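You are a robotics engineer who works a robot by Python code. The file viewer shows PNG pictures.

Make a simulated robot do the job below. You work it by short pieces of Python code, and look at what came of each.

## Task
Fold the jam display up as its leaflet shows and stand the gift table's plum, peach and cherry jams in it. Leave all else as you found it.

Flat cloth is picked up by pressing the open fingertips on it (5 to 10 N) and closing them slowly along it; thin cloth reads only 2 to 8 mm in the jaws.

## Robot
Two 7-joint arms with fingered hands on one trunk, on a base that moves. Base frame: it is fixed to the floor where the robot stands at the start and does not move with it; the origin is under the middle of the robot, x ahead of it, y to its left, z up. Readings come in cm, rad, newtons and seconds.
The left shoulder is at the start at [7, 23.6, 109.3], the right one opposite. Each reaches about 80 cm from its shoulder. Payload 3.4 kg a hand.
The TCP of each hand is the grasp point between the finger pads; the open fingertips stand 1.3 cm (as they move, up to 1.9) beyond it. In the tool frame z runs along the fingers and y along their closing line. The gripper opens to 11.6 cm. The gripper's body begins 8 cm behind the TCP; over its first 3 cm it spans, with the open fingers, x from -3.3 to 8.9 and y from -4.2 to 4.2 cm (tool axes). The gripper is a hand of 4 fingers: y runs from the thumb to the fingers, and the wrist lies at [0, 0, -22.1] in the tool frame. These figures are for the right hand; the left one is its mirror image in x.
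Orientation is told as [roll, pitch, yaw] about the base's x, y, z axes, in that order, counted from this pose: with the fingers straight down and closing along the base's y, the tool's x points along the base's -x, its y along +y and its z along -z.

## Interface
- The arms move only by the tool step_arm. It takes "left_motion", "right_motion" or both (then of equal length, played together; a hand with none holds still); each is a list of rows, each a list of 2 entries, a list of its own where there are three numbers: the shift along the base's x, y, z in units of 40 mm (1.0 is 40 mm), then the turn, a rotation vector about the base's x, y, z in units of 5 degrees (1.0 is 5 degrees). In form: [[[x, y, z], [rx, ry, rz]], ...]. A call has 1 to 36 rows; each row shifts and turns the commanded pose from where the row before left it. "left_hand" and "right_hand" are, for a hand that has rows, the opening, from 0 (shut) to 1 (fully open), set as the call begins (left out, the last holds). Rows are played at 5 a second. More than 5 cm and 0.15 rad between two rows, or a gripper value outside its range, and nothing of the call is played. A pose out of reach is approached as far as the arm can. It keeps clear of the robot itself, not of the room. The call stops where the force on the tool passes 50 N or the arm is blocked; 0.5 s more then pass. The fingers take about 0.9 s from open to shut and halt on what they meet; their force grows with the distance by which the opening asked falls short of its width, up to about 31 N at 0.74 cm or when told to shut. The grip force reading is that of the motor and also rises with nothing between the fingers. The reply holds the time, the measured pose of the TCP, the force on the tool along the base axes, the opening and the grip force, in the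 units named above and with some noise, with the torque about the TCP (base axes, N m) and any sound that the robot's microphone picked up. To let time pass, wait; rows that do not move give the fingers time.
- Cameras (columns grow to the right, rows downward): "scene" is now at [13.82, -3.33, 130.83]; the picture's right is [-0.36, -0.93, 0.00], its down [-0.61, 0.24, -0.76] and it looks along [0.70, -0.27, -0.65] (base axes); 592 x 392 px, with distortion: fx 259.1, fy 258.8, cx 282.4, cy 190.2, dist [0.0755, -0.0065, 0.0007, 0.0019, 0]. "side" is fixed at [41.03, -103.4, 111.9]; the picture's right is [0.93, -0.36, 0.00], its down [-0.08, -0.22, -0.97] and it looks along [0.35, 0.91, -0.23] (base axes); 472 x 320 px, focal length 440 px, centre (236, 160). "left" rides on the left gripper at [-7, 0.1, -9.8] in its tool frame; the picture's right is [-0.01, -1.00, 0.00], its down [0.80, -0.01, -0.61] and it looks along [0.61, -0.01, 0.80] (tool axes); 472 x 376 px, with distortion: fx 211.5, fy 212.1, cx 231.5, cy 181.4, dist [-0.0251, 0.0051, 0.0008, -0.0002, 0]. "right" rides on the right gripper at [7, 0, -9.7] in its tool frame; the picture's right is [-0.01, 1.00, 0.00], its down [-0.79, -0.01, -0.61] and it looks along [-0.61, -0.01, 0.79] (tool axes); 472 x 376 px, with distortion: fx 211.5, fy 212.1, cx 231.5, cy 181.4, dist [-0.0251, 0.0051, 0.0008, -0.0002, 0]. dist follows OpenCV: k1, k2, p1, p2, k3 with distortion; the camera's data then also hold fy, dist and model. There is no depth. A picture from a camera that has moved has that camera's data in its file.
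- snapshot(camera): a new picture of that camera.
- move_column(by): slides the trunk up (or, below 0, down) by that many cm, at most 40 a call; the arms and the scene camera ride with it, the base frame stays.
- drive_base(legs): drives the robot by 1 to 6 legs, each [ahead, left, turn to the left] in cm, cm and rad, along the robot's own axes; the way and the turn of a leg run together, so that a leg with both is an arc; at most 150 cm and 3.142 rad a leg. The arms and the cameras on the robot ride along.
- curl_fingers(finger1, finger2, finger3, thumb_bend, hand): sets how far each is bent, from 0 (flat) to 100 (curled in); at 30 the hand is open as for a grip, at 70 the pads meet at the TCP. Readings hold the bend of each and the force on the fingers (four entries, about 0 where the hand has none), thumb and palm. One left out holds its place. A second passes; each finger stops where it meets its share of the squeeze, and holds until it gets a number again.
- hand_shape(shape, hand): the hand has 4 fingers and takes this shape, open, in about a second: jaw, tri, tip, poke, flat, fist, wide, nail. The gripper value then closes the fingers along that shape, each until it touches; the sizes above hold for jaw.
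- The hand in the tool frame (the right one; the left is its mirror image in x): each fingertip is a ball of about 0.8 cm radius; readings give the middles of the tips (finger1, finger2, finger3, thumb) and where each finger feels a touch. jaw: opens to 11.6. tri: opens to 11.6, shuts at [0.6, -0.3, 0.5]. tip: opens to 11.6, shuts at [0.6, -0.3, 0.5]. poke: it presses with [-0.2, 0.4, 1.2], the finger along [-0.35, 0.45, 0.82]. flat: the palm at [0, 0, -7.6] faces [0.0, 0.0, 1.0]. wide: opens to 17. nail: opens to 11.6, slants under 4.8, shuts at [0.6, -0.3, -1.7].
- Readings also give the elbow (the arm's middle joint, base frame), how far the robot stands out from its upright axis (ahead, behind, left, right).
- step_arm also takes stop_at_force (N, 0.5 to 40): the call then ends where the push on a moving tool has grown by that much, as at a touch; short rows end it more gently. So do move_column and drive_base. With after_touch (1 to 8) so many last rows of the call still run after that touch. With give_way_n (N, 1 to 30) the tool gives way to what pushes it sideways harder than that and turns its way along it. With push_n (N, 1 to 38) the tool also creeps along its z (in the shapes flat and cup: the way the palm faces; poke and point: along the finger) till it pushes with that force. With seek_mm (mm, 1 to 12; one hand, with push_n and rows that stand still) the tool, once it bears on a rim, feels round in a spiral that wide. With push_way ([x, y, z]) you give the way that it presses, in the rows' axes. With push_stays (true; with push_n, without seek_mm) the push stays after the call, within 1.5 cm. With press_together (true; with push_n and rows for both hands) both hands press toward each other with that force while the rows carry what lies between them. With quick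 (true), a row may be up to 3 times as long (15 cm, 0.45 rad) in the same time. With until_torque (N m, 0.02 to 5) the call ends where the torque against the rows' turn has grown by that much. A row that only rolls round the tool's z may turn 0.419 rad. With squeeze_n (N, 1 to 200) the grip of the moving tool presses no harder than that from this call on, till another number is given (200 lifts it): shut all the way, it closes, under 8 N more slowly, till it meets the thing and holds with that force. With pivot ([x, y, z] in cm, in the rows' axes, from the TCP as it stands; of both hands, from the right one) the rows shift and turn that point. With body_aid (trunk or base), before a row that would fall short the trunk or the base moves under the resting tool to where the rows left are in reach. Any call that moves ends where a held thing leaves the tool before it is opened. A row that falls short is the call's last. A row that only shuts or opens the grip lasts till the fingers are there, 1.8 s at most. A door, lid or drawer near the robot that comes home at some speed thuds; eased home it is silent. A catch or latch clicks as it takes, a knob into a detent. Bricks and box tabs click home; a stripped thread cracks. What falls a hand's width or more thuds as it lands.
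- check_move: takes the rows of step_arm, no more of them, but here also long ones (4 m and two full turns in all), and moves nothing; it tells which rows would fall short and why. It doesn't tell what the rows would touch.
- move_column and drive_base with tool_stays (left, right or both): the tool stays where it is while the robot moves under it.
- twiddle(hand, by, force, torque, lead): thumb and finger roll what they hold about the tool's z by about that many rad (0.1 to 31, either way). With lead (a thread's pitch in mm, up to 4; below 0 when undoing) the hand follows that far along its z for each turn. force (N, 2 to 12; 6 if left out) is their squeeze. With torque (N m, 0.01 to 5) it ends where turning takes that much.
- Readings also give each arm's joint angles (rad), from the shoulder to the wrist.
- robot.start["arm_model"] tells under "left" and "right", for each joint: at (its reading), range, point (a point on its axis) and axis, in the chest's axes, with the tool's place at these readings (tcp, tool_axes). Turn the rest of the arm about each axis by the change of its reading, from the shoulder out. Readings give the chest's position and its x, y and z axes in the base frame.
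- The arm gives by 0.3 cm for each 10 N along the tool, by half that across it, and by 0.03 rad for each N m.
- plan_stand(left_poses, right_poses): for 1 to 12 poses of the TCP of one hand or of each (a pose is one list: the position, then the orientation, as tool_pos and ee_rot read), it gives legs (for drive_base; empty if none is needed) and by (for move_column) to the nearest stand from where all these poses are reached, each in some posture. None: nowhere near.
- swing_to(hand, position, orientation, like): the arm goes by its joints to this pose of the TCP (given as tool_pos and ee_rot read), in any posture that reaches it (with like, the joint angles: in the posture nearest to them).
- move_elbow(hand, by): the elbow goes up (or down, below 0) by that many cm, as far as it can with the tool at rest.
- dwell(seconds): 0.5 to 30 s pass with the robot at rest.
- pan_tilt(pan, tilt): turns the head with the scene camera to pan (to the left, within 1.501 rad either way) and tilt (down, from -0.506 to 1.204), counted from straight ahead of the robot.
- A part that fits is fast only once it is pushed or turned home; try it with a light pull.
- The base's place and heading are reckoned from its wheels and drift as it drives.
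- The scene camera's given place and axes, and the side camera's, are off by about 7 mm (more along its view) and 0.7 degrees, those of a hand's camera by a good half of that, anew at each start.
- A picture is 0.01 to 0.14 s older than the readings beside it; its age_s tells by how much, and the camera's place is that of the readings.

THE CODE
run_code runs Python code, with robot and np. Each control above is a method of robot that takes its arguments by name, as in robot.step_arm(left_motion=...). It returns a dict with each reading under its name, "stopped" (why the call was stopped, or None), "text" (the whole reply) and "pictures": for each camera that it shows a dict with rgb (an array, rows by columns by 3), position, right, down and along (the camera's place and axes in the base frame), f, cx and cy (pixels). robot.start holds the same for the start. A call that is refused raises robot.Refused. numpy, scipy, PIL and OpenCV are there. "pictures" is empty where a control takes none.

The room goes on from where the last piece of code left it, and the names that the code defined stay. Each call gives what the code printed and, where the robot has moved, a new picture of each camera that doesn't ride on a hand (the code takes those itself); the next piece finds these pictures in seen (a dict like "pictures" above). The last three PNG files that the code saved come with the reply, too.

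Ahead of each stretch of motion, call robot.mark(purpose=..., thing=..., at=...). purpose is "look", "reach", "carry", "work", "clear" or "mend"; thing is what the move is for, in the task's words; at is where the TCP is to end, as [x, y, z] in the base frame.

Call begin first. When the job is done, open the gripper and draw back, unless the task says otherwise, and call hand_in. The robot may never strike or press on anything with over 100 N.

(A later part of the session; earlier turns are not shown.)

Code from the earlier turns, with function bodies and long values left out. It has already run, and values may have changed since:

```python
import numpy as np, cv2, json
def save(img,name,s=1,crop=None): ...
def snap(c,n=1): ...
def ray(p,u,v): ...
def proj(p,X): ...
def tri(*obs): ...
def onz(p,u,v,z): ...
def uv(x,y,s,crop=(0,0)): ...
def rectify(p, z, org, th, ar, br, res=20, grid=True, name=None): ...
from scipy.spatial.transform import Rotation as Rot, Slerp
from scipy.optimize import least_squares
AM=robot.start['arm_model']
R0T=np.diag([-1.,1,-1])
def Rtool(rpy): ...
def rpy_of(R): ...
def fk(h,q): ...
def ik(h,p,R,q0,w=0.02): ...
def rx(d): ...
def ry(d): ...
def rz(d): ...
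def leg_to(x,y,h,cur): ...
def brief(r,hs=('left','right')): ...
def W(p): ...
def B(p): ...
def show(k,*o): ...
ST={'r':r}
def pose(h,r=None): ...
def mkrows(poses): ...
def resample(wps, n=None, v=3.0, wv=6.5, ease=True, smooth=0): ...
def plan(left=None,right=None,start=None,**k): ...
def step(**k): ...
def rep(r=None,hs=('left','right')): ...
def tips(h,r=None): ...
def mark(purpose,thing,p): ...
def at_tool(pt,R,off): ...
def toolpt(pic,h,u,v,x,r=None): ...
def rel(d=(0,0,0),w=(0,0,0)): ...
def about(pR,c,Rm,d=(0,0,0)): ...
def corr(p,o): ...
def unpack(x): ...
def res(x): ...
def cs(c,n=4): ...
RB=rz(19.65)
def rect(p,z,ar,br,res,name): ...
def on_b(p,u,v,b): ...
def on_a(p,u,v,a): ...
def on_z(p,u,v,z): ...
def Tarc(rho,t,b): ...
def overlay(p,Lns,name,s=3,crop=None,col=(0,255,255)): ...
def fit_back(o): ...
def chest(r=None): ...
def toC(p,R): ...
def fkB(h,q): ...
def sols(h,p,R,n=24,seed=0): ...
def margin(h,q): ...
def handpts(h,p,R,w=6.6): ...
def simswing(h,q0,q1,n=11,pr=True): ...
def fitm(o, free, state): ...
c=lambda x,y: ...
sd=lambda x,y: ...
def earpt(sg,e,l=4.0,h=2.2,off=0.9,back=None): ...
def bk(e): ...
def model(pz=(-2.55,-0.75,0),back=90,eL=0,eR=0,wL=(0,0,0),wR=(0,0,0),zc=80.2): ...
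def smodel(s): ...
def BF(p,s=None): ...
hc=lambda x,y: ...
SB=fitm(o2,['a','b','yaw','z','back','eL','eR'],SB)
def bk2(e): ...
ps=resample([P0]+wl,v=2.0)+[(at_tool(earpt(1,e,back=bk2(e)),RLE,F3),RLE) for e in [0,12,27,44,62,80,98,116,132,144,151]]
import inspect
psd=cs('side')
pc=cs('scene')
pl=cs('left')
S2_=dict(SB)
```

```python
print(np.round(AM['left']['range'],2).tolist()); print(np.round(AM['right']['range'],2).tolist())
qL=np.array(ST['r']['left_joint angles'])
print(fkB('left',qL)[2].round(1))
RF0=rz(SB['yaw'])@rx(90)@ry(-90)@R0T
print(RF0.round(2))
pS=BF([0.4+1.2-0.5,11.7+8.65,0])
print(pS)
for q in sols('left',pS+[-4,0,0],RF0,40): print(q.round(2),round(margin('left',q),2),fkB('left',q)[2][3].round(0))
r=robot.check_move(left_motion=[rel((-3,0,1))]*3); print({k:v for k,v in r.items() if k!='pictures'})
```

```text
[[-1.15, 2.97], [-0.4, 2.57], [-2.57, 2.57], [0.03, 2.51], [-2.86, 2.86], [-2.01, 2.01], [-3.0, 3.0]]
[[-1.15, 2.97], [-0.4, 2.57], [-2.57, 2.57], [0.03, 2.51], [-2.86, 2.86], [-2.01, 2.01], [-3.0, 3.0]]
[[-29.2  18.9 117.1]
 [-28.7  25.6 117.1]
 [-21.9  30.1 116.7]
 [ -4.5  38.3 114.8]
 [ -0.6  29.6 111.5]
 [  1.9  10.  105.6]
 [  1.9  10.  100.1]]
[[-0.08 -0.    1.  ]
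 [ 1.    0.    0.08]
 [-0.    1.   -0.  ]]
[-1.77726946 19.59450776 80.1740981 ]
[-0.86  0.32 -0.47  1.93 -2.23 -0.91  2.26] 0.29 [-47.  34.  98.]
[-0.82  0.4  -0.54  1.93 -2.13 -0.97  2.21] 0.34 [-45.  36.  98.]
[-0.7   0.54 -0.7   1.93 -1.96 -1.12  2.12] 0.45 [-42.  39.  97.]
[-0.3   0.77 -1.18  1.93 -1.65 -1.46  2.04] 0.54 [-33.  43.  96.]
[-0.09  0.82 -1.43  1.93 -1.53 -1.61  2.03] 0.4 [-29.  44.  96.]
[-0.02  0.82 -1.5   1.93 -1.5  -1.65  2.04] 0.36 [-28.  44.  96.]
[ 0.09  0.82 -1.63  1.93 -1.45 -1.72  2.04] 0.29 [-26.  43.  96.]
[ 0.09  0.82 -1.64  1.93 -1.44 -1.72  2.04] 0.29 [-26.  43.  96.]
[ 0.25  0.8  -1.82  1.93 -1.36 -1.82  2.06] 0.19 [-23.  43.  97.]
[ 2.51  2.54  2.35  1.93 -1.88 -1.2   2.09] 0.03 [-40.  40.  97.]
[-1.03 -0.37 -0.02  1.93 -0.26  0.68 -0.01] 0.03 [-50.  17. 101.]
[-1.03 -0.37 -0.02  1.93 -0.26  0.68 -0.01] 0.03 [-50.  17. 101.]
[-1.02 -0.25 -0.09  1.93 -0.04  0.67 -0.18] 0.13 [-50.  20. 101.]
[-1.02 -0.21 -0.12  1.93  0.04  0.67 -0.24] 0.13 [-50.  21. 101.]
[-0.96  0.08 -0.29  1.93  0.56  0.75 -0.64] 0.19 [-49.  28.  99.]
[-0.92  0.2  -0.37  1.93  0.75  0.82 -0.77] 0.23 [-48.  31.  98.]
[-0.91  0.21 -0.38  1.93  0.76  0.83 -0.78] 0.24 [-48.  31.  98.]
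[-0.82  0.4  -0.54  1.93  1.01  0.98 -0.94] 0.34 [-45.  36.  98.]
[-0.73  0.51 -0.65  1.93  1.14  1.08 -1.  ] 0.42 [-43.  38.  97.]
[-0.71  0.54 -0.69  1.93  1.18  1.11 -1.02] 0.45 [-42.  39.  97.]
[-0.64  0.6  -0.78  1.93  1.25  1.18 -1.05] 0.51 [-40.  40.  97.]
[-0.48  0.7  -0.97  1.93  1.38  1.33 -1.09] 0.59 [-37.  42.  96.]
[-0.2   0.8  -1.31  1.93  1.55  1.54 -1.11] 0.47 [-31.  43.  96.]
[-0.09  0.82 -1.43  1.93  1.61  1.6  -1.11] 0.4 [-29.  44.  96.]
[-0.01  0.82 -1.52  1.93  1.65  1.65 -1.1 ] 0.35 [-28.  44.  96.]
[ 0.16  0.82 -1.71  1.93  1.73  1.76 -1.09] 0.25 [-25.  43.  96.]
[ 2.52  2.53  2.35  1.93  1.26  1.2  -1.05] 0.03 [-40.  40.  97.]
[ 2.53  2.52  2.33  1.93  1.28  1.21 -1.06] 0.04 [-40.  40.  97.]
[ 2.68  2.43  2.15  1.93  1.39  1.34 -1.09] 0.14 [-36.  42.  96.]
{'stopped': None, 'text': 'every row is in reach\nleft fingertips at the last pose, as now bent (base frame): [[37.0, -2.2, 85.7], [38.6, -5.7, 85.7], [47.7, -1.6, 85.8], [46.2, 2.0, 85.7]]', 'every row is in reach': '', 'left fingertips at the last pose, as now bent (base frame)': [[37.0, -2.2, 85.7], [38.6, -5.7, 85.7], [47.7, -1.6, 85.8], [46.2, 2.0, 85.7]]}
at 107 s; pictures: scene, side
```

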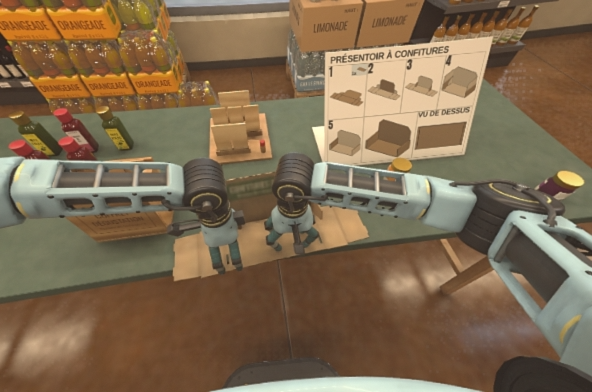

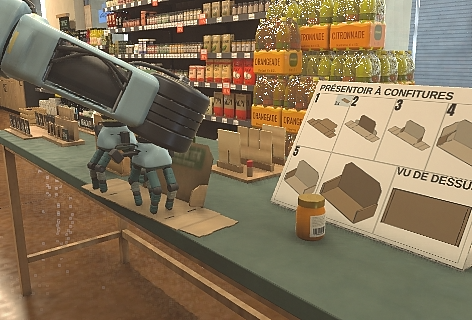

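```python
def optpath(h,q0,pT,RT,qT,n=12,wp=0.12,clear=None,wq=None):
    rg=np.array(AM[h]['range']);c,A=chest()
    Mw=RB.T@A; ow=B(c)
    def FK(q):
        p,R,pts=fk(h,q); return ow+Mw@p,Mw@R,ow+pts@Mw.T
    X0=np.linspace(q0,qT,n+1)[1:]
    wq=np.array(wq if wq is not None else [1,1,1,1,1,.7,.4])
    def f(x):
        Q=np.vstack([q0,x.reshape(n,7)]);F=[FK(q) for q in Q]
        P=np.array([f_[0] for f_ in F]);res=[(np.diff(Q,axis=0)*wq).ravel(),wp*np.diff(P,axis=0).ravel()]
        res.append(np.concatenate([1.0*Rot.from_matrix(F[i+1][1]@F[i][1].T).as_rotvec() for i in range(n)]))
        res.append(2*(P[-1]-pT));res.append(30*Rot.from_matrix(F[-1][1]@RT.T).as_rotvec())
        res.append(0.5*(Q[-1]-qT))
        if clear: res.append(np.concatenate([clear(*f_) for f_ in F[1:-1]]))
        return np.concatenate(res)
    lo=np.tile(rg[:,0]+0.25,n);hi=np.tile(rg[:,1]-0.2,n)
    s=least_squares(f,np.clip(X0.ravel(),lo+1e-3,hi-1e-3),bounds=(lo,hi),max_nfev=25)
    Q=np.vstack([q0,s.x.reshape(n,7)])
    return Q,[FK(q) for q in Q]
def clrL(p,R,pts):
    H=handpts('left',p,R,5.5)[:4]
    # keep tips in front of a=-4.5 or above z=88
    return 0.6*np.maximum(0,np.minimum(H[:,0]+4.5,88-H[:,2]))
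RLE=pose('left')[1]
p1=np.array([-6,13,85.5]);q1,e=ik('left',*toC(p1,RLE),qL);print(q1.round(2),e)
import time;t0=time.time()
Q,F=optpath('left',q1,pS+[-4,-0.3,0],RF0,np.array([-0.6,.62,-.82,1.93,-1.87,-1.22,2.08]),n=10,clear=clrL)
print(time.time()-t0)
for q,f_ in zip(Q,F): print(q.round(2),f_[0].round(1),'z',f_[1][:,2].round(2),'y',f_[1][:,1].round(2),'wr',f_[2][5].round(0),'elb',f_[2][3].round(0))
```

```text
[ 1.55  0.82 -1.91  2.35 -1.84  1.33  1.71] 1.530529034589498e-05
8.141539812088013
[ 1.55  0.82 -1.91  2.35 -1.84  1.33  1.71] [-6.  13.  85.5] z [ 0. -0. -1.] y [-1.   -0.08 -0.  ] wr [ -6.  13. 108.] elb [ -7.  42. 116.]
[ 1.35  0.93 -1.8   2.31 -1.68  1.15  1.4 ] [-9.7 10.  84.4] z [-0.22 -0.24 -0.94] y [-0.98  0.04  0.22] wr [ -5.  15. 105.] elb [-10.  45. 112.]
[ 1.14  1.07 -1.7   2.31 -1.67  0.88  1.15] [-9.7  7.6 83.8] z [-0.21 -0.52 -0.83] y [-0.98  0.09  0.19] wr [ -5.  19. 102.] elb [-13.  47. 110.]
[ 0.91  1.16 -1.63  2.31 -1.64  0.56  0.89] [-9.9  5.1 83.9] z [-0.11 -0.74 -0.66] y [-0.99  0.08  0.08] wr [-7. 22. 98.] elb [-17.  49. 109.]
[ 0.65  1.2  -1.58  2.31 -1.64  0.16  0.66] [-10.    3.2  84.2] z [ 0.08 -0.89 -0.45] y [-1.   -0.06 -0.05] wr [-12.  23.  94.] elb [-20.  49. 107.]
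[ 0.39  1.23 -1.59  2.31 -1.82 -0.36  0.69] [-9.7  4.4 85.7] z [ 0.39 -0.9  -0.21] y [-0.92 -0.38 -0.08] wr [-18.  24.  90.] elb [-23.  50. 106.]
[ 0.18  1.22 -1.53  2.28 -1.86 -0.68  0.8 ] [-9.   7.1 86.6] z [ 0.6  -0.8  -0.08] y [-0.79 -0.6   0.09] wr [-22.  25.  88.] elb [-25.  50. 105.]
[-0.01  1.12 -1.45  2.18 -1.85 -0.95  1.1 ] [-8.5 10.  85. ] z [ 0.78 -0.63 -0.01] y [-0.56 -0.7   0.44] wr [-26.  24.  85.] elb [-27.  49. 103.]
[-0.16  1.01 -1.35  2.08 -1.83 -1.15  1.41] [-7.5 13.  83.4] z [ 0.91 -0.42  0.03] y [-0.3  -0.6   0.74] wr [-28.  22.  83.] elb [-29.  47. 100.]
[-0.29  0.88 -1.23  1.99 -1.77 -1.3   1.72] [-6.6 16.2 81.8] z [ 0.98 -0.18  0.03] y [-0.09 -0.35  0.93] wr [-28.  20.  81.] elb [-32.  45.  98.]
[-0.38  0.74 -1.09  1.92 -1.7  -1.4   2.04] [-5.8 19.3 80.2] z [ 1.    0.08 -0.  ] y [ 0. -0.  1.] wr [-28.  17.  80.] elb [-35.  42.  96.]
at 107 s; pictures: none, as the robot has not moved
```

```python
Q,F=optpath('left',q1,pS+[-4,-0.3,0],RF0,np.array([-0.6,.62,-.82,1.93,-1.87,-1.22,2.08]),n=10,clear=clrL,wp=0.3)
for q,f_ in zip(Q,F): print(q.round(2),f_[0].round(1),'z',f_[1][:,2].round(2),'y',f_[1][:,1].round(2),'wr',f_[2][5].round(0),'elb',f_[2][3].round(0))
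def chk(h,poses):
    r=robot.check_move(**{h+'_motion':mkrows(poses)}); return r['text'].split('\n')[0:-1]
def Rw(roll,sg=1): return rz(SB['yaw'])@rx(sg*roll)@rx(sg*90)@ry(-90)@R0T
chain=[pose('left')]+[(f_[0],f_[1]) for f_ in F]
rollp=[(pS,Rw(0)),(BF([1,11.7+5,3]),Rw(93)),(BF([1,11.7+3,4]),Rw(180)),(BF([1,11.4,3.5]),Rw(275))]
print(chk('left',chain))
print(chk('left',chain+rollp))
```

```text
[ 1.55  0.82 -1.91  2.35 -1.84  1.33  1.71] [-6.  13.  85.5] z [ 0. -0. -1.] y [-1.   -0.08 -0.  ] wr [ -6.  13. 108.] elb [ -7.  42. 116.]
[ 1.36  1.08 -1.81  2.3  -1.61  1.13  2.22] [-8.2 13.4 84.4] z [-0.23 -0.27 -0.93] y [-0.51 -0.78  0.35] wr [ -3.  20. 105.] elb [-12.  47. 113.]
[ 1.19  1.26 -1.73  2.31 -1.58  0.91  2.18] [-7.8 13.9 83.4] z [-0.17 -0.48 -0.86] y [-0.31 -0.8   0.51] wr [ -4.  25. 102.] elb [-17.  50. 113.]
[ 0.99  1.4  -1.66  2.31 -1.55  0.64  2.1 ] [-7.3 14.3 82.4] z [-0.04 -0.63 -0.77] y [-0.18 -0.76  0.63] wr [-6. 28. 99.] elb [-21.  52. 113.]
[ 0.77  1.48 -1.61  2.31 -1.51  0.33  2.03] [-6.8 14.8 81.4] z [ 0.13 -0.72 -0.68] y [-0.07 -0.69  0.72] wr [-10.  31.  96.] elb [-23.  52. 113.]
[ 0.53  1.51 -1.59  2.31 -1.6  -0.1   2.03] [-6.5 15.4 80.7] z [ 0.38 -0.75 -0.55] y [-0.01 -0.6   0.8 ] wr [-15.  32.  93.] elb [-25.  53. 113.]
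[ 0.3   1.46 -1.55  2.27 -1.63 -0.48  2.  ] [-6.4 16.1 80.6] z [ 0.58 -0.7  -0.41] y [ 0.01 -0.5   0.87] wr [-19.  32.  90.] elb [-25.  52. 111.]
[ 0.1   1.34 -1.49  2.2  -1.64 -0.81  1.99] [-6.3 16.9 80.5] z [ 0.76 -0.59 -0.27] y [ 0.03 -0.38  0.92] wr [-23.  30.  87.] elb [-26.  51. 108.]
[-0.08  1.17 -1.4   2.11 -1.64 -1.08  1.99] [-6.1 17.7 80.4] z [ 0.9  -0.42 -0.15] y [ 0.05 -0.25  0.97] wr [-26.  27.  84.] elb [-28.  50. 104.]
[-0.21  0.98 -1.29  2.02 -1.65 -1.29  2.01] [-5.9 18.5 80.3] z [ 0.98 -0.19 -0.06] y [ 0.04 -0.12  0.99] wr [-28.  23.  82.] elb [-30.  47. 100.]
[-0.31  0.76 -1.17  1.92 -1.66 -1.46  2.03] [-5.8 19.3 80.2] z [ 1.    0.08 -0.  ] y [ 0. -0.  1.] wr [-28.  17.  80.] elb [-33.  43.  96.]
['every row is in reach']
['every row is in reach']
at 107 s; pictures: scene, side
```

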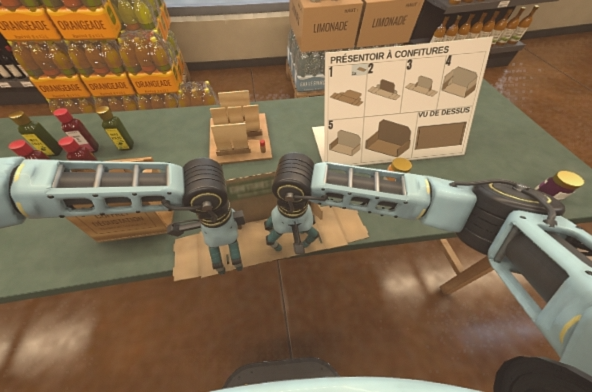

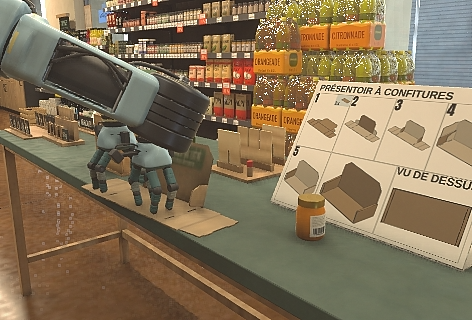

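```python
UC=8.72
pPre=BF([-1.9,11.7+UC,0])
pl0,Rl0=pose('left')
wps=[(np.array([0.6,10.9,83.4]),Rl0),(np.array([-2.5,12.3,84.2]),Rl0)]
Ps=[(-6.2,13.2,84.8),(-7.6,13.7,84.4),(-7.9,14.2,83.7),(-7.8,14.8,83.0),(-7.6,15.4,82.3),(-7.3,16.1,81.7),(-7.0,16.8,81.2),(-6.7,17.5,80.8),(-6.3,18.2,80.5),(-5.7,18.9,80.3)]
wps+=[(np.array(p,float),f_[1]) for p,f_ in zip(Ps,F[:-1])]+[(pPre,Rw(0))]
ps=resample([(pl0,Rl0)]+wps,v=2.2,wv=7.0,smooth=1)
print(len(ps)); print(chk('left',ps))
for p,R in ps:
    H=handpts('left',p,R,2.0); print(p.round(1),'tips amax %.1f zmin %.1f'%(H[:4,0].max(),H[:4,2].min()),'cam',H[4].round(0))
rows=mkrows(ps); print(max(np.linalg.norm(r[1]) for r in rows)*5)
print(chk('left',[ps[0]]+ps[2::2]+[ps[-1]]+rollp))
```

```text
36
["left hand would fall short: row 32 (row 32: the arm would meet the robot's body; short by 0.2 cm and 0.052 rad; another posture of the arm reaches the last pose; with body_aid the robot looks for a place from which the rows are in reach)"]
[ 2.1  9.9 83.3] tips amax 4.2 zmin 82.8 cam [ 1. 19. 92.]
[ 1.2 10.5 83.4] tips amax 3.3 zmin 82.9 cam [ 0. 19. 92.]
[-0.2 11.2 83.6] tips amax 1.9 zmin 83.1 cam [-1. 20. 93.]
[-2. 12. 84.] tips amax 0.1 zmin 83.5 cam [-3. 21. 93.]
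[-4.  12.6 84.4] tips amax -1.9 zmin 83.9 cam [-5. 22. 93.]
[-5.6 13.1 84.7] tips amax -3.5 zmin 84.2 cam [-6. 22. 94.]
[-6.3 13.3 84.7] tips amax -4.0 zmin 84.1 cam [-8. 22. 94.]
[-6.5 13.3 84.7] tips amax -4.1 zmin 84.0 cam [-8. 22. 93.]
[-6.7 13.4 84.7] tips amax -4.2 zmin 83.8 cam [-9. 22. 93.]
[-6.9 13.4 84.6] tips amax -4.3 zmin 83.7 cam [-10.  22.  93.]
[-7.  13.5 84.6] tips amax -4.4 zmin 83.6 cam [-11.  22.  93.]
[-7.2 13.6 84.5] tips amax -4.6 zmin 83.5 cam [-11.  22.  93.]
[-7.4 13.6 84.5] tips amax -4.8 zmin 83.3 cam [-12.  22.  93.]
[-7.6 13.7 84.4] tips amax -5.0 zmin 83.1 cam [-13.  21.  93.]
[-7.7 13.9 84.2] tips amax -5.3 zmin 82.9 cam [-13.  21.  93.]
[-7.8 14.1 83.9] tips amax -5.4 zmin 82.5 cam [-14.  22.  92.]
[-7.9 14.3 83.6] tips amax -5.6 zmin 82.1 cam [-15.  22.  91.]
[-7.8 14.6 83.3] tips amax -5.6 zmin 81.6 cam [-16.  22.  90.]
[-7.8 14.9 82.9] tips amax -5.6 zmin 81.1 cam [-16.  22.  89.]
[-7.7 15.1 82.6] tips amax -5.6 zmin 80.7 cam [-17.  22.  88.]
[-7.6 15.4 82.3] tips amax -5.5 zmin 80.2 cam [-18.  21.  87.]
[-7.5 15.7 82. ] tips amax -5.4 zmin 79.9 cam [-18.  21.  86.]
[-7.3 16.  81.8] tips amax -5.4 zmin 79.5 cam [-19.  20.  85.]
[-7.2 16.3 81.6] tips amax -5.3 zmin 79.2 cam [-19.  20.  84.]
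[-7.1 16.6 81.3] tips amax -5.2 zmin 78.9 cam [-19.  19.  83.]
[-6.9 16.9 81.1] tips amax -5.1 zmin 78.6 cam [-19.  18.  82.]
[-6.8 17.2 80.9] tips amax -5.0 zmin 78.4 cam [-19.  17.  81.]
[-6.7 17.5 80.8] tips amax -5.0 zmin 78.3 cam [-19.  16.  81.]
[-6.5 17.8 80.7] tips amax -4.9 zmin 78.2 cam [-19.  15.  80.]
[-6.3 18.1 80.5] tips amax -4.9 zmin 78.1 cam [-18.  14.  80.]
[-6.1 18.4 80.4] tips amax -4.9 zmin 78.1 cam [-18.  13.  80.]
[-5.9 18.7 80.4] tips amax -4.8 zmin 78.1 cam [-17.  12.  80.]
[-5.6 19.  80.3] tips amax -4.7 zmin 78.1 cam [-16.  12.  80.]
[-5.2 19.2 80.2] tips amax -4.6 zmin 78.1 cam [-15.  11.  80.]
[-5.  19.3 80.2] tips amax -4.4 zmin 78.2 cam [-14.  10.  80.]
[-4.8 19.4 80.2] tips amax -4.1 zmin 78.2 cam [-13.  10.  80.]
6.817087460901126
["left hand would fall short: row 16, 21, 22 (row 16: the arm would meet the robot's body; short by 0.4 cm and 0.122 rad; another posture of the arm reaches the last pose; with body_aid the robot looks for a place from which the rows are in reach)"]
at 107 s; pictures: scene, side
```

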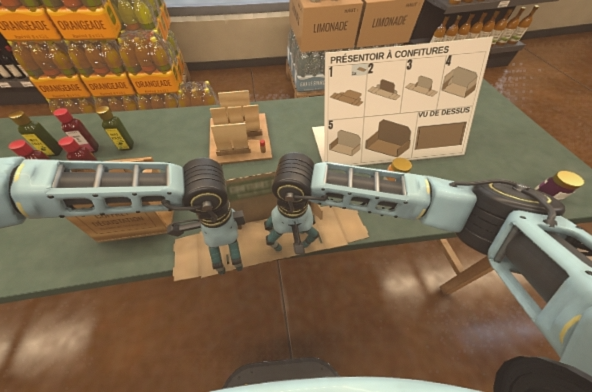

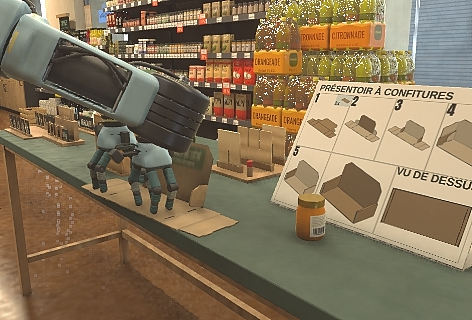

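```python
R3=F[3][1]
wps=[(np.array([0.6,10.9,83.4]),Rl0),(np.array([-2.5,12.5,84.2]),Slerp([0,1],Rot.from_matrix([Rl0,R3]))(0.15).as_matrix()),(np.array([-6.5,15.5,84.6]),Slerp([0,1],Rot.from_matrix([Rl0,R3]))(0.55).as_matrix()),(np.array([-8.0,19.0,84.0]),R3)]
ps=resample([(pl0,Rl0)]+wps,v=2.2,wv=7.0,smooth=1)
print(len(ps),chk('left',ps))
for p,R in ps:
    H=handpts('left',p,R,2.0); print(p.round(1),'tips amax %.1f zmin %.1f'%(H[:4,0].max(),H[:4,2].min()),'cam',H[4].round(0))
q3,e=ik('left',*toC(*ps[-1]),Q[3]); print(q3.round(2),e)
for qe in ([-0.31,.76,-1.17,1.92,-1.66,-1.46,2.03],[-0.6,.62,-.82,1.93,-1.87,-1.22,2.08],[0.1,.82,-1.63,1.93,-1.45,-1.72,2.04]):
    qe,e=ik('left',*toC(pPre+[-1,0,0],Rw(0)),np.array(qe)); print(qe.round(2),e); simswing('left',q3,qe,6)
```

```text
16 ['every row is in reach']
[ 2.1  9.9 83.3] tips amax 4.2 zmin 82.8 cam [ 1. 19. 92.]
[ 1.2 10.5 83.4] tips amax 3.4 zmin 82.9 cam [ 1. 19. 92.]
[-0.  11.2 83.6] tips amax 2.1 zmin 83.0 cam [-1. 20. 92.]
[-1.5 12.  83.9] tips amax 0.8 zmin 83.2 cam [-3. 21. 92.]
[-2.8 12.7 84.2] tips amax -0.3 zmin 83.3 cam [-5. 22. 92.]
[-3.7 13.4 84.3] tips amax -1.1 zmin 83.3 cam [-6. 23. 92.]
[-4.5 14.  84.4] tips amax -1.9 zmin 83.2 cam [-8. 24. 92.]
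[-5.3 14.6 84.5] tips amax -2.6 zmin 83.2 cam [-9. 24. 92.]
[-6.  15.2 84.5] tips amax -3.3 zmin 83.1 cam [-11.  25.  92.]
[-6.5 15.8 84.5] tips amax -3.9 zmin 83.0 cam [-12.  25.  91.]
[-6.9 16.4 84.4] tips amax -4.3 zmin 82.8 cam [-13.  25.  91.]
[-7.1 17.  84.3] tips amax -4.6 zmin 82.7 cam [-14.  26.  91.]
[-7.4 17.6 84.2] tips amax -4.9 zmin 82.5 cam [-15.  26.  91.]
[-7.7 18.2 84.1] tips amax -5.3 zmin 82.4 cam [-15.  26.  90.]
[-7.9 18.7 84.1] tips amax -5.6 zmin 82.3 cam [-16.  26.  90.]
[-8. 19. 84.] tips amax -5.8 zmin 82.2 cam [-16.  26.  90.]
[ 1.    1.59 -1.65  2.34 -1.34  0.69  1.85] 2.4297976317976732e-05
[-0.31  0.77 -1.17  1.92 -1.65 -1.46  2.03] 3.470813014375503e-07
   0.0 [-8. 19. 84.] z [-0.04 -0.63 -0.77] tips amax -5.0 zmin 79.3 cam [-16.  26.  90.] wrist [ -7.  33. 101.] elb [-25.  53. 116.]
   0.2 [-3.9 13.6 82. ] z [ 0.19 -0.76 -0.62] tips amax -1.1 zmin 76.3 cam [-14.  20.  86.] wrist [-8. 30. 96.] elb [-22.  52. 112.]
   0.4 [-1.   9.8 81.4] z [ 0.45 -0.79 -0.41] tips amax 1.3 zmin 74.9 cam [-13.  14.  83.] wrist [-11.  27.  90.] elb [-22.  50. 107.]
   0.6 [ 0.5  9.4 81.5] z [ 0.72 -0.67 -0.19] tips amax 2.2 zmin 74.7 cam [-12.   9.  81.] wrist [-15.  24.  86.] elb [-23.  48. 102.]
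   0.8 [-0.5 12.9 81.1] z [ 0.93 -0.36 -0.05] tips amax 0.7 zmin 74.4 cam [-12.   8.  81.] wrist [-21.  21.  82.] elb [-27.  46.  98.]
   1.0 [-5.8 19.4 80.2] z [ 1.    0.08 -0.  ] tips amax -5.1 zmin 73.6 cam [-14.  10.  80.] wrist [-28.  18.  80.] elb [-33.  43.  96.]
[-0.6   0.62 -0.82  1.92 -1.86 -1.22  2.08] 1.77487767111572e-07
   0.0 [-8. 19. 84.] z [-0.04 -0.63 -0.77] tips amax -5.0 zmin 79.3 cam [-16.  26.  90.] wrist [ -7.  33. 101.] elb [-25.  53. 116.]
   0.2 [-4.6 12.6 81.9] z [ 0.15 -0.76 -0.63] tips amax -1.5 zmin 76.2 cam [-15.  19.  86.] wrist [-8. 29. 96.] elb [-22.  52. 111.]
   0.4 [-2.1  7.3 81.9] z [ 0.39 -0.83 -0.39] tips amax 0.6 zmin 75.4 cam [-14.  12.  83.] wrist [-11.  26.  91.] elb [-22.  50. 106.]
   0.6 [-0.3  6.2 82.7] z [ 0.67 -0.73 -0.15] tips amax 1.7 zmin 75.8 cam [-13.   7.  82.] wrist [-15.  22.  86.] elb [-26.  47. 100.]
   0.8 [-0.6 10.7 82.1] z [ 0.92 -0.39 -0.02] tips amax 0.7 zmin 75.4 cam [-12.   6.  82.] wrist [-21.  19.  83.] elb [-32.  44.  97.]
   1.0 [-5.8 19.4 80.2] z [ 1.    0.08 -0.  ] tips amax -5.1 zmin 73.6 cam [-14.  10.  80.] wrist [-28.  18.  80.] elb [-40.  40.  97.]
[ 0.09  0.81 -1.63  1.92 -1.44 -1.72  2.04] 2.287630979896752e-07
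   0.0 [-8. 19. 84.] z [-0.04 -0.63 -0.77] tips amax -5.0 zmin 79.3 cam [-16.  26.  90.] wrist [ -7.  33. 101.] elb [-25.  53. 116.]
   0.2 [-3.4 13.9 82.2] z [ 0.23 -0.76 -0.61] tips amax -0.8 zmin 76.4 cam [-14.  20.  86.] wrist [-8. 31. 96.] elb [-22.  52. 112.]
   0.4 [ 0.  11.2 81.3] z [ 0.51 -0.76 -0.41] tips amax 1.9 zmin 74.8 cam [-12.  14.  83.] wrist [-11.  28.  90.] elb [-21.  51. 108.]
   0.6 [ 1.3 11.5 80.9] z [ 0.77 -0.6  -0.22] tips amax 3.2 zmin 74.1 cam [-11.  10.  81.] wrist [-16.  25.  86.] elb [-21.  49. 104.]
   0.8 [-0.3 14.6 80.5] z [ 0.95 -0.31 -0.08] tips amax 1.1 zmin 73.7 cam [-12.   9.  80.] wrist [-21.  21.  82.] elb [-23.  46. 100.]
   1.0 [-5.8 19.4 80.2] z [ 1.    0.08 -0.  ] tips amax -5.1 zmin 73.6 cam [-14.  10.  80.] wrist [-28.  18.  80.] elb [-26.  43.  96.]
at 107 s; pictures: scene, side
```

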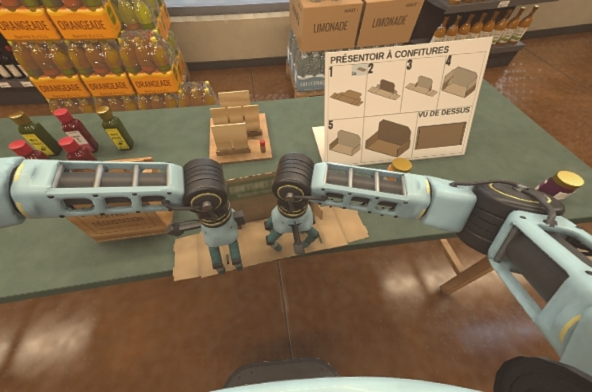

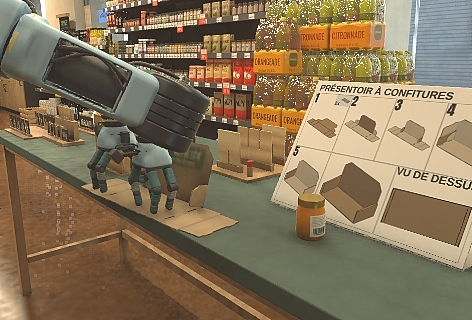

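```python
wps[-1]=(np.array([-8.5,18.0,84.0]),R3)
ps=resample([(pl0,Rl0)]+wps,v=2.4,wv=7.5,smooth=1)
mark('clear','left ear of the jam display',ps[-1][0])
step(left_motion=mkrows(ps),left_hand=0.2)
rep()
print(ST['r']['left_fingertips'])
pc=cs('scene'); psd=cs('side')
SB['eL']=75
overlay(pc,smodel(SB),'a.png',5,(130,100,400,300))
overlay(psd,smodel(SB),'b.png',5,(50,90,300,260))
```

```text
t 111.1 stopped None chest z 116.98
left [-8.53 17.95 84.04] z [-0.04 -0.63 -0.77] y [-0.17 -0.76  0.63] F [ 0.1 -0.3  0.4] w 2.28 ff [0.1, 0.0, 0.1, 0.1, 0.1, 0.1] q [ 1.25  1.58 -1.91  2.37 -1.4   0.68  1.92] elb [-25.  53. 115.]
right [ 3.04 -4.55 81.64] z [ 0.  0. -1.] y [0. 1. 0.] F [ 0.7 -0.9 24.6] w 4.99 ff [5.0, 11.2, 0.6, 0.0, 8.1, 0.0] q [ 1.05  0.46 -1.41  1.79 -2.05  1.59  2.8 ] elb [-10. -32. 104.]
   right_still pressing with : 25
   right_touch : [[1.94, 3.78, 1.38], [-1.81, 3.61, 1.37], [-1.68, -3.56, 1.38], [1.92, -3.61, 1.38]]
   left joints allow a turn about the tool's z of : [4.887, -1.047]
[[-1.9, 1.86, 0.48], [1.92, 1.99, 0.52], [1.96, -1.97, 0.52], [-1.93, -1.85, 0.51]]
at 111 s; pictures: scene, side, a.png, b.png
```

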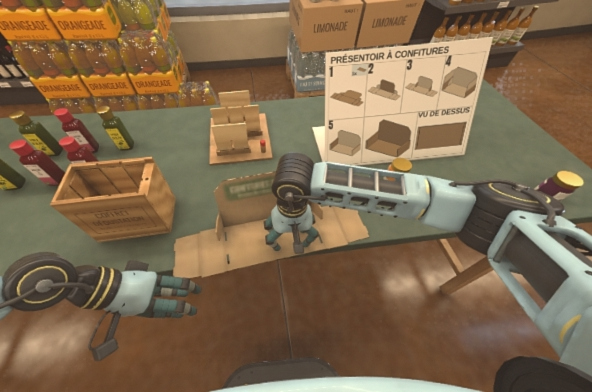

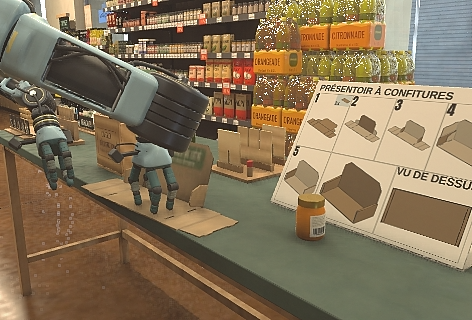

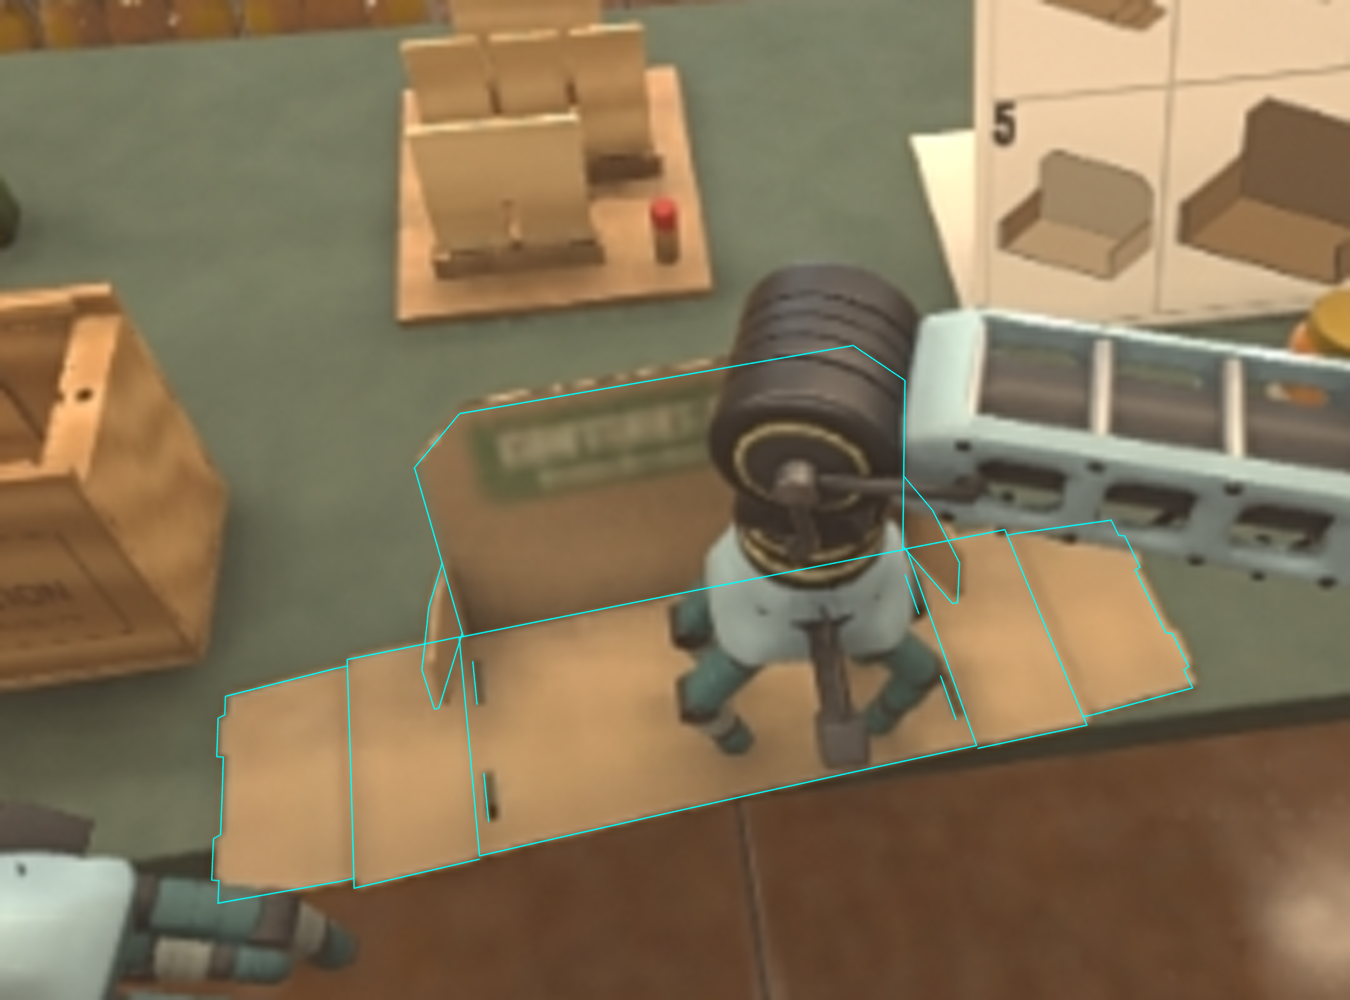

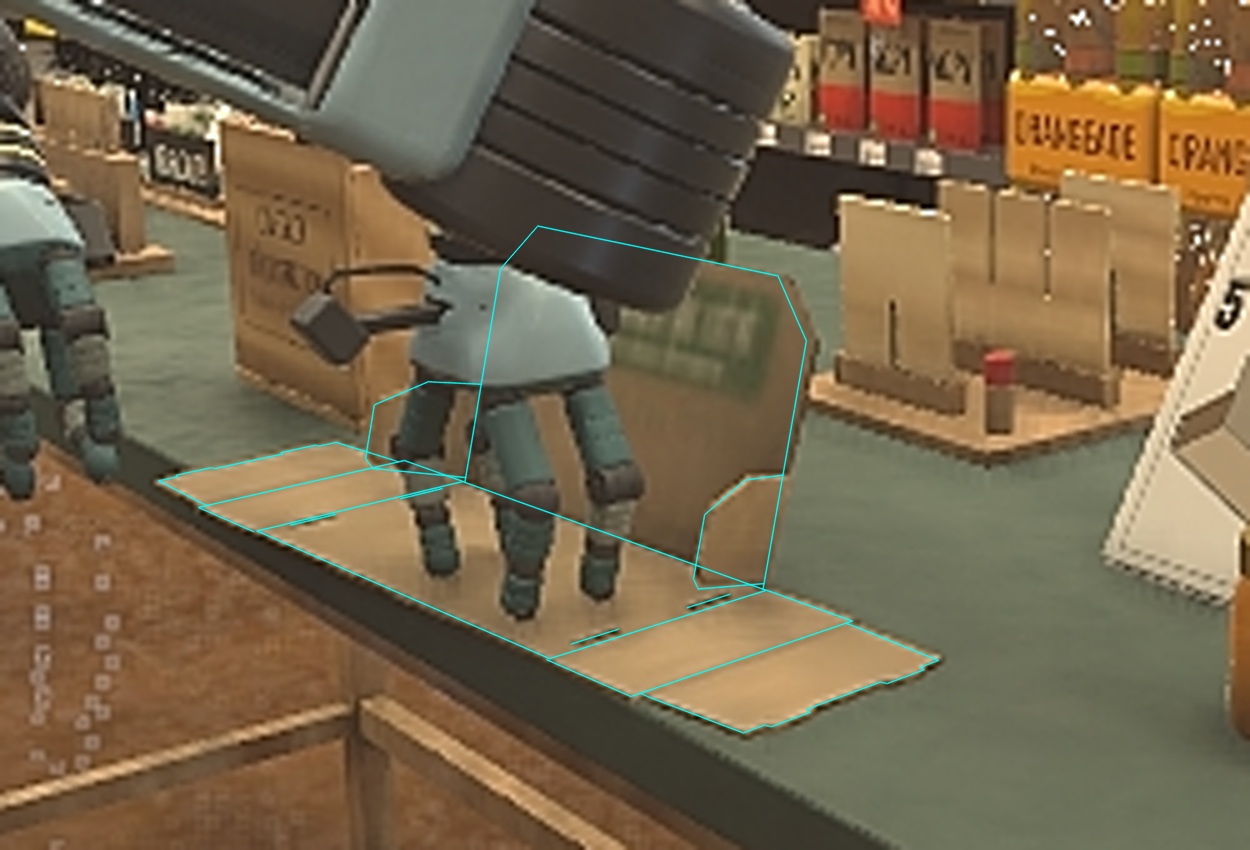

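```python
qL=np.array(ST['r']['left_joint angles'])
def hp(h,p,R,w=2.0):
    sx=1 if h=='right' else -1
    P=[[x,y,0.5] for x in(-1.9,1.9) for y in(-w,w)]+[[x,y,-4.4] for x in(-1.9,1.9) for y in(-5.3,5.3)]+[[sx*8.9,0,-9],[-sx*5,0,-10]]
    return np.array([p+R@np.array(t) for t in P])
for k,pp in ((7,(-9,19,81.5)),(8,(-9,20,81)),(8,(-10,21,81))):
    qe,e=ik('left',*toC(np.array(pp,float),F[k][1]),Q[k]+[0.2,0,-0.2,0,0,0,0]); print(k,pp,qe.round(2),e)
    for t in np.linspace(0,1,7):
        p,R,pts=fkB('left',qL*(1-t)+qe*t);H=hp('left',p,R);print('   ',p.round(1),'amax %.1f'%(H[:,0].max()+1),'wr',pts[5].round(0))
```

```text
7 (-9, 19, 81.5) [ 0.24  1.43 -1.74  2.25 -1.72 -0.91  2.03] 5.040522464728479e-06
    [-8.6 18.1 84.1] amax -2.3 wr [ -8.  32. 101.]
    [-7.5 16.7 82.3] amax -2.5 wr [-10.  32.  98.]
    [-6.8 15.9 81.1] amax -3.3 wr [-12.  32.  95.]
    [-6.6 15.7 80.4] amax -3.6 wr [-15.  32.  93.]
    [-6.9 16.1 80.2] amax -4.0 wr [-18.  32.  90.]
    [-7.6 17.2 80.6] amax -4.8 wr [-22.  32.  89.]
    [-9.  19.  81.5] amax -6.3 wr [-26.  32.  88.]
8 (-9, 20, 81) [ 0.05  1.26 -1.64  2.14 -1.68 -1.21  2.04] 3.6939965485195076e-06
    [-8.6 18.1 84.1] amax -2.3 wr [ -8.  32. 101.]
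    [-6.9 16.  82.1] amax -2.2 wr [-10.  32.  97.]
    [-5.8 14.7 80.8] amax -2.7 wr [-12.  31.  94.]
    [-5.3 14.3 80.1] amax -2.3 wr [-15.  31.  91.]
    [-5.5 15.  79.9] amax -2.7 wr [-19.  30.  88.]
    [-6.7 16.9 80.2] amax -4.0 wr [-24.  30.  86.]
    [-9. 20. 81.] amax -6.6 wr [-29.  29.  84.]
8 (-10, 21, 81) [ 0.04  1.28 -1.66  2.14 -1.71 -1.24  2.06] 5.2994000127710305e-06
    [-8.6 18.1 84.1] amax -2.3 wr [ -8.  32. 101.]
    [-7.  16.2 82. ] amax -2.2 wr [-10.  32.  97.]
    [-5.9 15.1 80.5] amax -2.8 wr [-12.  32.  94.]
    [-5.5 15.  79.7] amax -2.6 wr [-16.  31.  90.]
    [-6.  15.9 79.5] amax -3.1 wr [-20.  31.  88.]
    [-7.5 17.9 80. ] amax -4.8 wr [-25.  31.  86.]
    [-10.  21.  81.] amax -7.6 wr [-30.  30.  84.]
at 111 s; pictures: none, as the robot has not moved
```

```python
def swing(h,p,R,like):
    r=robot.swing_to(hand=h,position=[float(x) for x in W(p)],orientation=[float(x) for x in rpy_of(R)],like=[float(x) for x in like]); ST['r']=r; return r
pp=np.array([-10,19,82.5]);qe,e=ik('left',*toC(pp,F[7][1]),Q[7]+[0.2,0,-0.2,0,0,0,0]);print(qe.round(2))
print(np.round(ST['r']['left_ee_rot'],3),np.round(rpy_of(pose('left')[1]),3),np.round(rpy_of(RB@pose('left')[1]),3))
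```

```text
[ 0.23  1.46 -1.75  2.29 -1.73 -0.92  2.01]
[ 0.684  0.074 -2.96 ] [0.684 0.074 2.98 ] [ 0.684  0.074 -2.96 ]
at 111 s; pictures: none, as the robot has not moved
```

```python
def swing(h,p,R,like):
    r=robot.swing_to(hand=h,position=[float(x) for x in W(p)],orientation=[float(x) for x in rpy_of(RB@R)],like=[float(x) for x in like]); ST['r']=r; return r
mark('reach','left side wall of the jam display',pPre)
swing('left',pp,F[7][1],qe)
rep()
p0,R0=pose('left')
ps=resample([(p0,R0),(np.array([-7.5,19.0,80.9]),F[9][1]),(pPre,Rw(0))],v=2.4,wv=7.5,smooth=1)
print(len(ps),chk('left',ps)); print(chk('left',ps+rollp))
fine=resample([ps[-1]]+rollp,n=22,ease=False)
print(chk('left',ps+fine[1:]))
```

```text
t 113.2 stopped None chest z 117.1
left [-10.03  18.95  82.43] z [ 0.76 -0.59 -0.28] y [ 0.03 -0.39  0.92] F [-0.2 -0.2  0.5] w 2.28 ff [0.0, 0.0, 0.0, 0.0, 0.0, 0.0] q [ 0.18  1.46 -1.71  2.28 -1.74 -0.93  2.02] elb [-26.  52. 111.]
right [ 3.04 -4.57 81.6 ] z [ 0.  0. -1.] y [-0.  1.  0.] F [ 0.8 -0.5 24.6] w 4.52 ff [5.2, 10.6, 3.8, 0.0, 4.1, 0.0] q [ 1.04  0.45 -1.42  1.79 -2.05  1.58  2.8 ] elb [-10. -32. 105.]
   right_still pressing with : 25
   right_touch : [[1.87, 3.24, 1.31], [-1.81, 3.58, 1.35], [-1.78, -3.35, 1.23], [1.72, -3.24, 1.33]]
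10 ['every row is in reach']
['every row is in reach']
['every row is in reach']
at 113 s; pictures: scene, side
```

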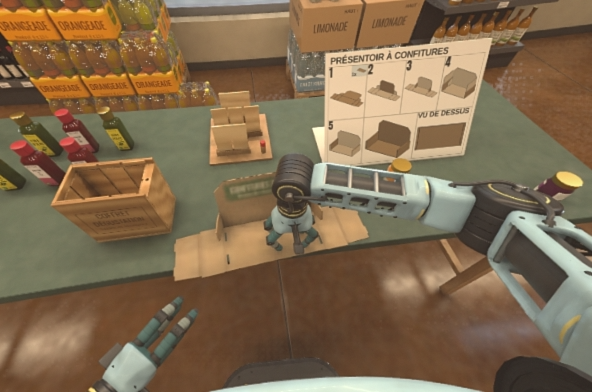

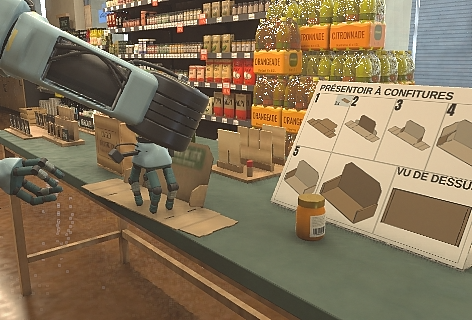

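```python
CMD={'left':(pp,F[7][1])}
def go(h,wps,v=2.4,wv=7.5,smooth=0,n=None,ease=True,**k):
    ps=resample([CMD[h]]+list(wps),v=v,wv=wv,smooth=smooth,n=n,ease=ease)
    r=step(**{h+'_motion':mkrows(ps)},**k)
    CMD[h]=ps[-1] if r['stopped'] is None else pose(h)
    return r
pl1=cs('left')
go('left',[(np.array([-7.5,19.0,80.9]),F[9][1]),(pPre,Rw(0))],smooth=1)
rep()
pl2=cs('left');pc=cs('scene')
SB['back']=72.5;SB['eL']=79
overlay(pl1,smodel(SB),'a.png',2.5)
overlay(pl2,smodel(SB),'b.png',2.5)
overlay(pc,smodel(SB),'c.png',6,(130,150,330,330))
print(tips('left').round(2))
```

```text
t 115.7 stopped None chest z 117.11
left [-4.67 19.39 80.28] z [1.   0.08 0.  ] y [-0.  0.  1.] F [ 0.2  0.2 -0.1] w 2.28 ff [0.1, 0.0, 0.1, 0.1, 0.0, 0.0] q [ 0.02  0.81 -1.52  1.92 -1.48 -1.65  2.03] elb [-27.  43.  96.]
right [ 3.05 -4.5  81.62] z [-0.  0. -1.] y [0. 1. 0.] F [ 1.2  2.  24.5] w 4.44 ff [8.9, 3.3, 5.5, 0.0, 6.7, 0.1] q [ 1.04  0.45 -1.42  1.78 -2.05  1.58  2.8 ] elb [ -9. -32. 105.]
   right_still pressing with : 25
   right_touch : [[1.82, 3.42, 1.43], [-1.87, 3.32, 1.4], [-1.93, -3.34, 1.31], [1.96, -3.18, 1.38]]
   left joints allow a turn about the tool's z of : [5.061, -0.873]
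[[-4.03 17.54 82.14]
 [-4.31 21.35 82.27]
 [-4.3  21.39 78.31]
 [-3.99 17.51 78.43]]
at 116 s; pictures: scene, side, a.png, b.png, c.png
```

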